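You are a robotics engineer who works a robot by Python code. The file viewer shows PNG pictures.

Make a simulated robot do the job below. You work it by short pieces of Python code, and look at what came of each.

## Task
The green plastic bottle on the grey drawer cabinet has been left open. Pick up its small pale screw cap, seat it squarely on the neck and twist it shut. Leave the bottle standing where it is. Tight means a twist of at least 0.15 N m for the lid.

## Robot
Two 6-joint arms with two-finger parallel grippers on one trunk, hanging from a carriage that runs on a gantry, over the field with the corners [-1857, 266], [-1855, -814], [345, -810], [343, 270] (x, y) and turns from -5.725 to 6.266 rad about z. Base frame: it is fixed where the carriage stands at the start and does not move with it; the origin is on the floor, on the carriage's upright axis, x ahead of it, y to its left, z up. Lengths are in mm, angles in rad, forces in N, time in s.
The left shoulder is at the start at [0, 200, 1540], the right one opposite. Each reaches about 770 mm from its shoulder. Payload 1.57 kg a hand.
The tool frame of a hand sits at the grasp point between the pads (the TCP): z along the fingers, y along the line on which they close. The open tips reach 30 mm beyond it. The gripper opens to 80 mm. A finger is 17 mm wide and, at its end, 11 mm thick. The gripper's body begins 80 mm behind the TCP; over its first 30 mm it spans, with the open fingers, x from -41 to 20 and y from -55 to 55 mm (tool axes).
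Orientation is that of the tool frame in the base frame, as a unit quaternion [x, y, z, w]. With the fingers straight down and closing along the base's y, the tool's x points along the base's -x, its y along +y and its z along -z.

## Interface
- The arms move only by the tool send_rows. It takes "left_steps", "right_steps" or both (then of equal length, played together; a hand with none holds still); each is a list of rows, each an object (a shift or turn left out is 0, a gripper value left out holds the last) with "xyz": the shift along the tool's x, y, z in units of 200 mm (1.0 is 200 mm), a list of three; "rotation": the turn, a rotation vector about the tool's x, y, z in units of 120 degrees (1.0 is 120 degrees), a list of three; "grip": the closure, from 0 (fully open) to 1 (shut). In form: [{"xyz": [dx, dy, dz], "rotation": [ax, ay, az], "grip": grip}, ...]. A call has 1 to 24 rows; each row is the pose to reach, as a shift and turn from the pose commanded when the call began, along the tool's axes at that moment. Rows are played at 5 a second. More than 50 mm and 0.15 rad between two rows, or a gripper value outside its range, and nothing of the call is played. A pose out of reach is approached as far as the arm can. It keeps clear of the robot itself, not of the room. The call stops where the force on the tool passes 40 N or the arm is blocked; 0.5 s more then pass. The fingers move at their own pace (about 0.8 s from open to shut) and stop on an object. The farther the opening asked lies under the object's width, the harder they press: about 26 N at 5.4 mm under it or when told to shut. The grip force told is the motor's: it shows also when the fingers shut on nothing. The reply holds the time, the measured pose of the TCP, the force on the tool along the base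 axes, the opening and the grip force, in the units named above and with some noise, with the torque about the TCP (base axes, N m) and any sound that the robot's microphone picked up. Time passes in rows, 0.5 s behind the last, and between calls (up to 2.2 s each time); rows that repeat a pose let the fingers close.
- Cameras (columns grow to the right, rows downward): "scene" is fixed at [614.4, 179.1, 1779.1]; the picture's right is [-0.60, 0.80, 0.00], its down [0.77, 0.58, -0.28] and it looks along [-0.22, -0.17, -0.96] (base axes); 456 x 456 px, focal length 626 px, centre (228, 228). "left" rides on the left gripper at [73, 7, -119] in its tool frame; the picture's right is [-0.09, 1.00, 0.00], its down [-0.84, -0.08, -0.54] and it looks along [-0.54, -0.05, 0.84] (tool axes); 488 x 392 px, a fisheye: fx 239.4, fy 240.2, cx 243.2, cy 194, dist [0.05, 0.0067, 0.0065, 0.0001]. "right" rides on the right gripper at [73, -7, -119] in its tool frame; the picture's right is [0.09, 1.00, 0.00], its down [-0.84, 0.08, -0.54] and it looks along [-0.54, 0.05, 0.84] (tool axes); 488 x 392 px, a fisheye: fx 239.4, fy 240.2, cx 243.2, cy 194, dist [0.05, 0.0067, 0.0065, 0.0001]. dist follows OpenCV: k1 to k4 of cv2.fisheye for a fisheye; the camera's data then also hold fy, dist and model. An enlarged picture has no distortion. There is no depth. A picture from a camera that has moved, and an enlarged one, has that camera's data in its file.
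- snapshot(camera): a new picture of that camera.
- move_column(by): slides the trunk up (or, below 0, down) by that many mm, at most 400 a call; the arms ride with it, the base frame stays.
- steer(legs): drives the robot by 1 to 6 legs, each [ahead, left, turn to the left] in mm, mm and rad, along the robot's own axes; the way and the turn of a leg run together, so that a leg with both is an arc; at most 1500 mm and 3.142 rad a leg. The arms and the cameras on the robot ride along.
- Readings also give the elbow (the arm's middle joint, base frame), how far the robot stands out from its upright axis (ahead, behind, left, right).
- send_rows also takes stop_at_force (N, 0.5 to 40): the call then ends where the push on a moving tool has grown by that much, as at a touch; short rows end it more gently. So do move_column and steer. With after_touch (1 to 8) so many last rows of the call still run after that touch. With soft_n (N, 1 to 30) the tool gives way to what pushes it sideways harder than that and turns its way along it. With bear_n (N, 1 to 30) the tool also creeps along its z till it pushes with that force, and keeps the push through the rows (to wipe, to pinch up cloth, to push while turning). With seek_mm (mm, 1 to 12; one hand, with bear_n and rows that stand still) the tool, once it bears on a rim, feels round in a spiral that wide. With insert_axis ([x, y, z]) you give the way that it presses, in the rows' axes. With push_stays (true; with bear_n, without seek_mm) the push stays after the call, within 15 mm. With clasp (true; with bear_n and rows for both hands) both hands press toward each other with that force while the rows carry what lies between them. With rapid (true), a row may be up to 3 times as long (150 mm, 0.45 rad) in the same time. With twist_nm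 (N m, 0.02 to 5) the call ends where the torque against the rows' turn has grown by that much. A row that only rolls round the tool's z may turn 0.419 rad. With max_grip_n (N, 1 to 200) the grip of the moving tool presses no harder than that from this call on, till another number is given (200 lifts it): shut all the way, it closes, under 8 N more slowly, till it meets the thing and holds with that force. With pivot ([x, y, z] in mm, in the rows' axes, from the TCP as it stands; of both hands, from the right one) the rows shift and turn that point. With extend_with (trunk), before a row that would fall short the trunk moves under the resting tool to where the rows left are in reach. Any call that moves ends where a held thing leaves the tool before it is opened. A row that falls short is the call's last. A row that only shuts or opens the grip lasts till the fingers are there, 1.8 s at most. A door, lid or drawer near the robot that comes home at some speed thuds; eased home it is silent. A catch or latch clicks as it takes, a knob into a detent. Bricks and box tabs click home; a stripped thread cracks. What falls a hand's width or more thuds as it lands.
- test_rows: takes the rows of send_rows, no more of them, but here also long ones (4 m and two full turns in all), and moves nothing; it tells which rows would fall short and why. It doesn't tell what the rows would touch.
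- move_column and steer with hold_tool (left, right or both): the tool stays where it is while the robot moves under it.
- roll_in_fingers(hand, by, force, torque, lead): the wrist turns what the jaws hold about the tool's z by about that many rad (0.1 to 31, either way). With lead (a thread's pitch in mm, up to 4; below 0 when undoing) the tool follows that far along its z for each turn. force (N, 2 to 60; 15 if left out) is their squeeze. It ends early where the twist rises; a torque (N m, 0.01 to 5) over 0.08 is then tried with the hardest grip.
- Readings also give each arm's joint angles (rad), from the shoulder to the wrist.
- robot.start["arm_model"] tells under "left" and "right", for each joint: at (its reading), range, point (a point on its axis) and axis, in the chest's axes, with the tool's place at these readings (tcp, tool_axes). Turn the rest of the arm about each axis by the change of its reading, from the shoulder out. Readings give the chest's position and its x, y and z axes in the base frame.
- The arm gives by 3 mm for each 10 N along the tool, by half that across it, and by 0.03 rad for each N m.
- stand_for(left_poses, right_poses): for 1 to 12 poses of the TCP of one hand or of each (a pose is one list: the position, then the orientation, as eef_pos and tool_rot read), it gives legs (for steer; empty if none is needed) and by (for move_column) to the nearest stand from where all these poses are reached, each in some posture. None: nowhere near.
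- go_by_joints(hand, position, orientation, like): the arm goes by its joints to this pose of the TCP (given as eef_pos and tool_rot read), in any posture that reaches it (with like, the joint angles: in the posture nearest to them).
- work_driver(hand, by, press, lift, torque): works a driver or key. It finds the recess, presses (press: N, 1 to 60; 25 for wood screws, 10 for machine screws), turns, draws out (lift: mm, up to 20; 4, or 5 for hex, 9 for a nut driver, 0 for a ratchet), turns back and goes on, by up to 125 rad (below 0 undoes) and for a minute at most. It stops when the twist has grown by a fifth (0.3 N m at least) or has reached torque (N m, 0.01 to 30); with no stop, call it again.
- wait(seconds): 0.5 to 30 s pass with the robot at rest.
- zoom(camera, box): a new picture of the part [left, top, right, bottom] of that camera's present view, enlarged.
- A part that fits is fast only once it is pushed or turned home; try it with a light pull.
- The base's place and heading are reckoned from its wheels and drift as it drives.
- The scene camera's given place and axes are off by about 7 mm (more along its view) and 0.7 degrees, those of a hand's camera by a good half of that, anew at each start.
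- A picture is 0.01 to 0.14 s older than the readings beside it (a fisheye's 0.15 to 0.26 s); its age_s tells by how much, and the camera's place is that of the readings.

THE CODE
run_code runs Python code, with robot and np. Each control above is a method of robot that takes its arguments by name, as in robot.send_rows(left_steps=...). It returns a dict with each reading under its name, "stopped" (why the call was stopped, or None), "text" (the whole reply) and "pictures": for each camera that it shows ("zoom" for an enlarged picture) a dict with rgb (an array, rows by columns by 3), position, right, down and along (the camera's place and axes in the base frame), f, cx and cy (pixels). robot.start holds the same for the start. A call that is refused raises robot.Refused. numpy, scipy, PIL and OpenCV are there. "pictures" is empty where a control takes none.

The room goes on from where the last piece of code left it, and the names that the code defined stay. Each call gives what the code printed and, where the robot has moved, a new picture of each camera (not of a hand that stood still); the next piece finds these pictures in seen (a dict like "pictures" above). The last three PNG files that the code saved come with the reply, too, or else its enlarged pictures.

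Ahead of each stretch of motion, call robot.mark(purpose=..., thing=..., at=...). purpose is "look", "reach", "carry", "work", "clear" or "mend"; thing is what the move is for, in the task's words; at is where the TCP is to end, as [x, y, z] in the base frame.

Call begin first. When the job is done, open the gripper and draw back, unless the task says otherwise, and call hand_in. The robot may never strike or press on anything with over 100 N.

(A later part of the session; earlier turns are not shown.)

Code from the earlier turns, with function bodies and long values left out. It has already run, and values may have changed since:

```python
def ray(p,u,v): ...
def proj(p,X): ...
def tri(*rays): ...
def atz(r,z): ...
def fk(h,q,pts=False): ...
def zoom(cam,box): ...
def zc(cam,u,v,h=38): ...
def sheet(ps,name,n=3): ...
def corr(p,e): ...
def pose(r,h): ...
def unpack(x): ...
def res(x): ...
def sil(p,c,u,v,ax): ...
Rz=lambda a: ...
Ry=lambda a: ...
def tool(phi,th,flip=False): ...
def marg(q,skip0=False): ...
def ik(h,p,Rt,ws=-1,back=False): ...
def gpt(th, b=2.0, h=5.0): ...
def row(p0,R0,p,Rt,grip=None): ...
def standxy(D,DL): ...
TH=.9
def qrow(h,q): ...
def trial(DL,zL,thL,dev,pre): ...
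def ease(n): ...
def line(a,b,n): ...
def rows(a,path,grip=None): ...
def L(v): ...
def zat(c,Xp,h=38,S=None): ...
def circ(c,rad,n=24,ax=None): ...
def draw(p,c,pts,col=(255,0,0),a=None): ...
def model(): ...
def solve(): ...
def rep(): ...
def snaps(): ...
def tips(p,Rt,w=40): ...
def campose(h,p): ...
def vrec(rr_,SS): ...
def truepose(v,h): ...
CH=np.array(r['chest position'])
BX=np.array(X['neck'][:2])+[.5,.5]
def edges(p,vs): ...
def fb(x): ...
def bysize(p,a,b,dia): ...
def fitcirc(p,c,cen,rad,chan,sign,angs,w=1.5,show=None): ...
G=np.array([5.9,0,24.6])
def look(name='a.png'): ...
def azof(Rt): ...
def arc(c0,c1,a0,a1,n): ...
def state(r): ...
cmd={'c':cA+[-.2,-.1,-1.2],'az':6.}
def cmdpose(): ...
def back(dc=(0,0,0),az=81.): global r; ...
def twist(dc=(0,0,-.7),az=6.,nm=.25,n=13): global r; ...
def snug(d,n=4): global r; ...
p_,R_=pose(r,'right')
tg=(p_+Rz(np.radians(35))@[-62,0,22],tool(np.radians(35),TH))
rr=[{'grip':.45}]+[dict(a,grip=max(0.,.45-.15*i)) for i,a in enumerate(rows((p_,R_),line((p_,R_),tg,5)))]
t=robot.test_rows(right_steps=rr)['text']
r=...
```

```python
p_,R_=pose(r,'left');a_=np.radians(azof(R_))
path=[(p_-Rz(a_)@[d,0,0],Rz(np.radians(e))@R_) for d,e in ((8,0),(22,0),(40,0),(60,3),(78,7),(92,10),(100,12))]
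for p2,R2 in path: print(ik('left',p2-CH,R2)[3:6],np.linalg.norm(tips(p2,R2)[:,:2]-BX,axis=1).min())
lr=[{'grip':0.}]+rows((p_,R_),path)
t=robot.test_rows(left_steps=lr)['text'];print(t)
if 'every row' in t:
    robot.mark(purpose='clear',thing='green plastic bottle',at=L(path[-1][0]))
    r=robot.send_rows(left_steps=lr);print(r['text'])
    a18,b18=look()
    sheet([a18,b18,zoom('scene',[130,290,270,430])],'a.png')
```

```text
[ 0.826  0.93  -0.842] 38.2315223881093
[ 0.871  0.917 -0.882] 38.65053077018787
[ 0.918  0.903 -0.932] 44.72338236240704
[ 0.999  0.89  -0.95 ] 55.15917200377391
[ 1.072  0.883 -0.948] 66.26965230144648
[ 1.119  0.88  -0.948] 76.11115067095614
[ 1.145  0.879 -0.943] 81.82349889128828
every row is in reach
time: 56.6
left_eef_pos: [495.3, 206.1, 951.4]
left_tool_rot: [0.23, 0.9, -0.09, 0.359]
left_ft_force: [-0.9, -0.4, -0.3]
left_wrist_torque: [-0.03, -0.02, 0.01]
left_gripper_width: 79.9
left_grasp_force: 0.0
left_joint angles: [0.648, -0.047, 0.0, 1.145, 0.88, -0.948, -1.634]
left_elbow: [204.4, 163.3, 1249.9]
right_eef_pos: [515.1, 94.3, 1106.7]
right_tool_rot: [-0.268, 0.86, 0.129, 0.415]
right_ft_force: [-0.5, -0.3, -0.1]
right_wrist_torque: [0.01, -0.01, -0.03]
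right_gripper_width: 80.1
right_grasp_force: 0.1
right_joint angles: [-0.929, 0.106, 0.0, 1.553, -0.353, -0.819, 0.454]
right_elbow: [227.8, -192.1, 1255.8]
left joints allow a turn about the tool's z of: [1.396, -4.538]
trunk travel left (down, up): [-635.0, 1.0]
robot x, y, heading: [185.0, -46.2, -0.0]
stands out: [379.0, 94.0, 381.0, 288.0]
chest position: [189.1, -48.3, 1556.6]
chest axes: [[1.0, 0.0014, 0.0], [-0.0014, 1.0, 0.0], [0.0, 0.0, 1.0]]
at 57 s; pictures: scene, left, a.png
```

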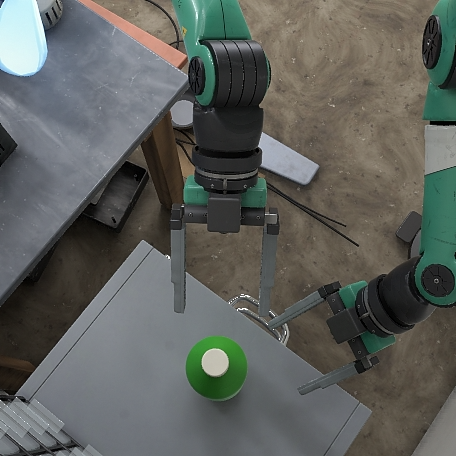

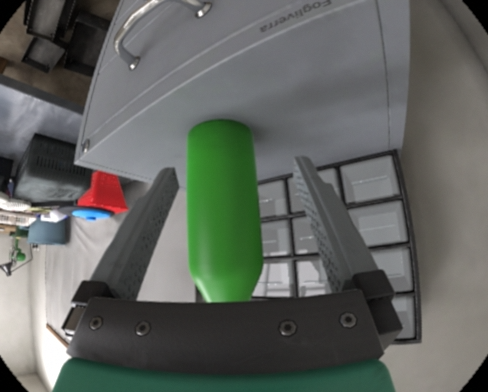

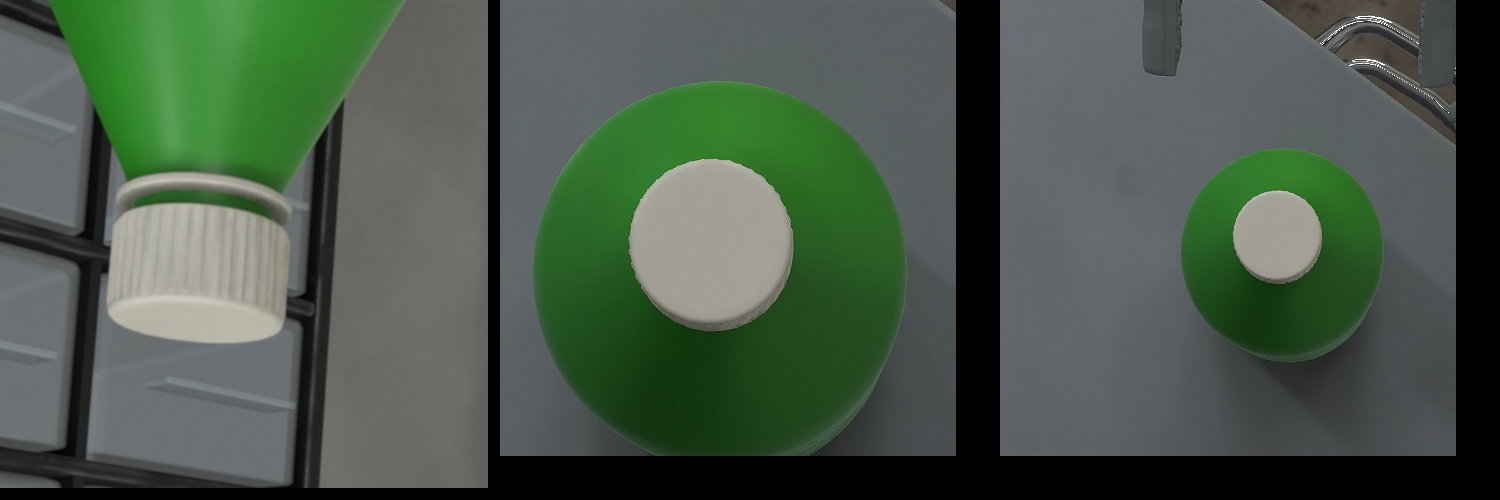

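Request:
hand_in()

```text
Handed in.
```

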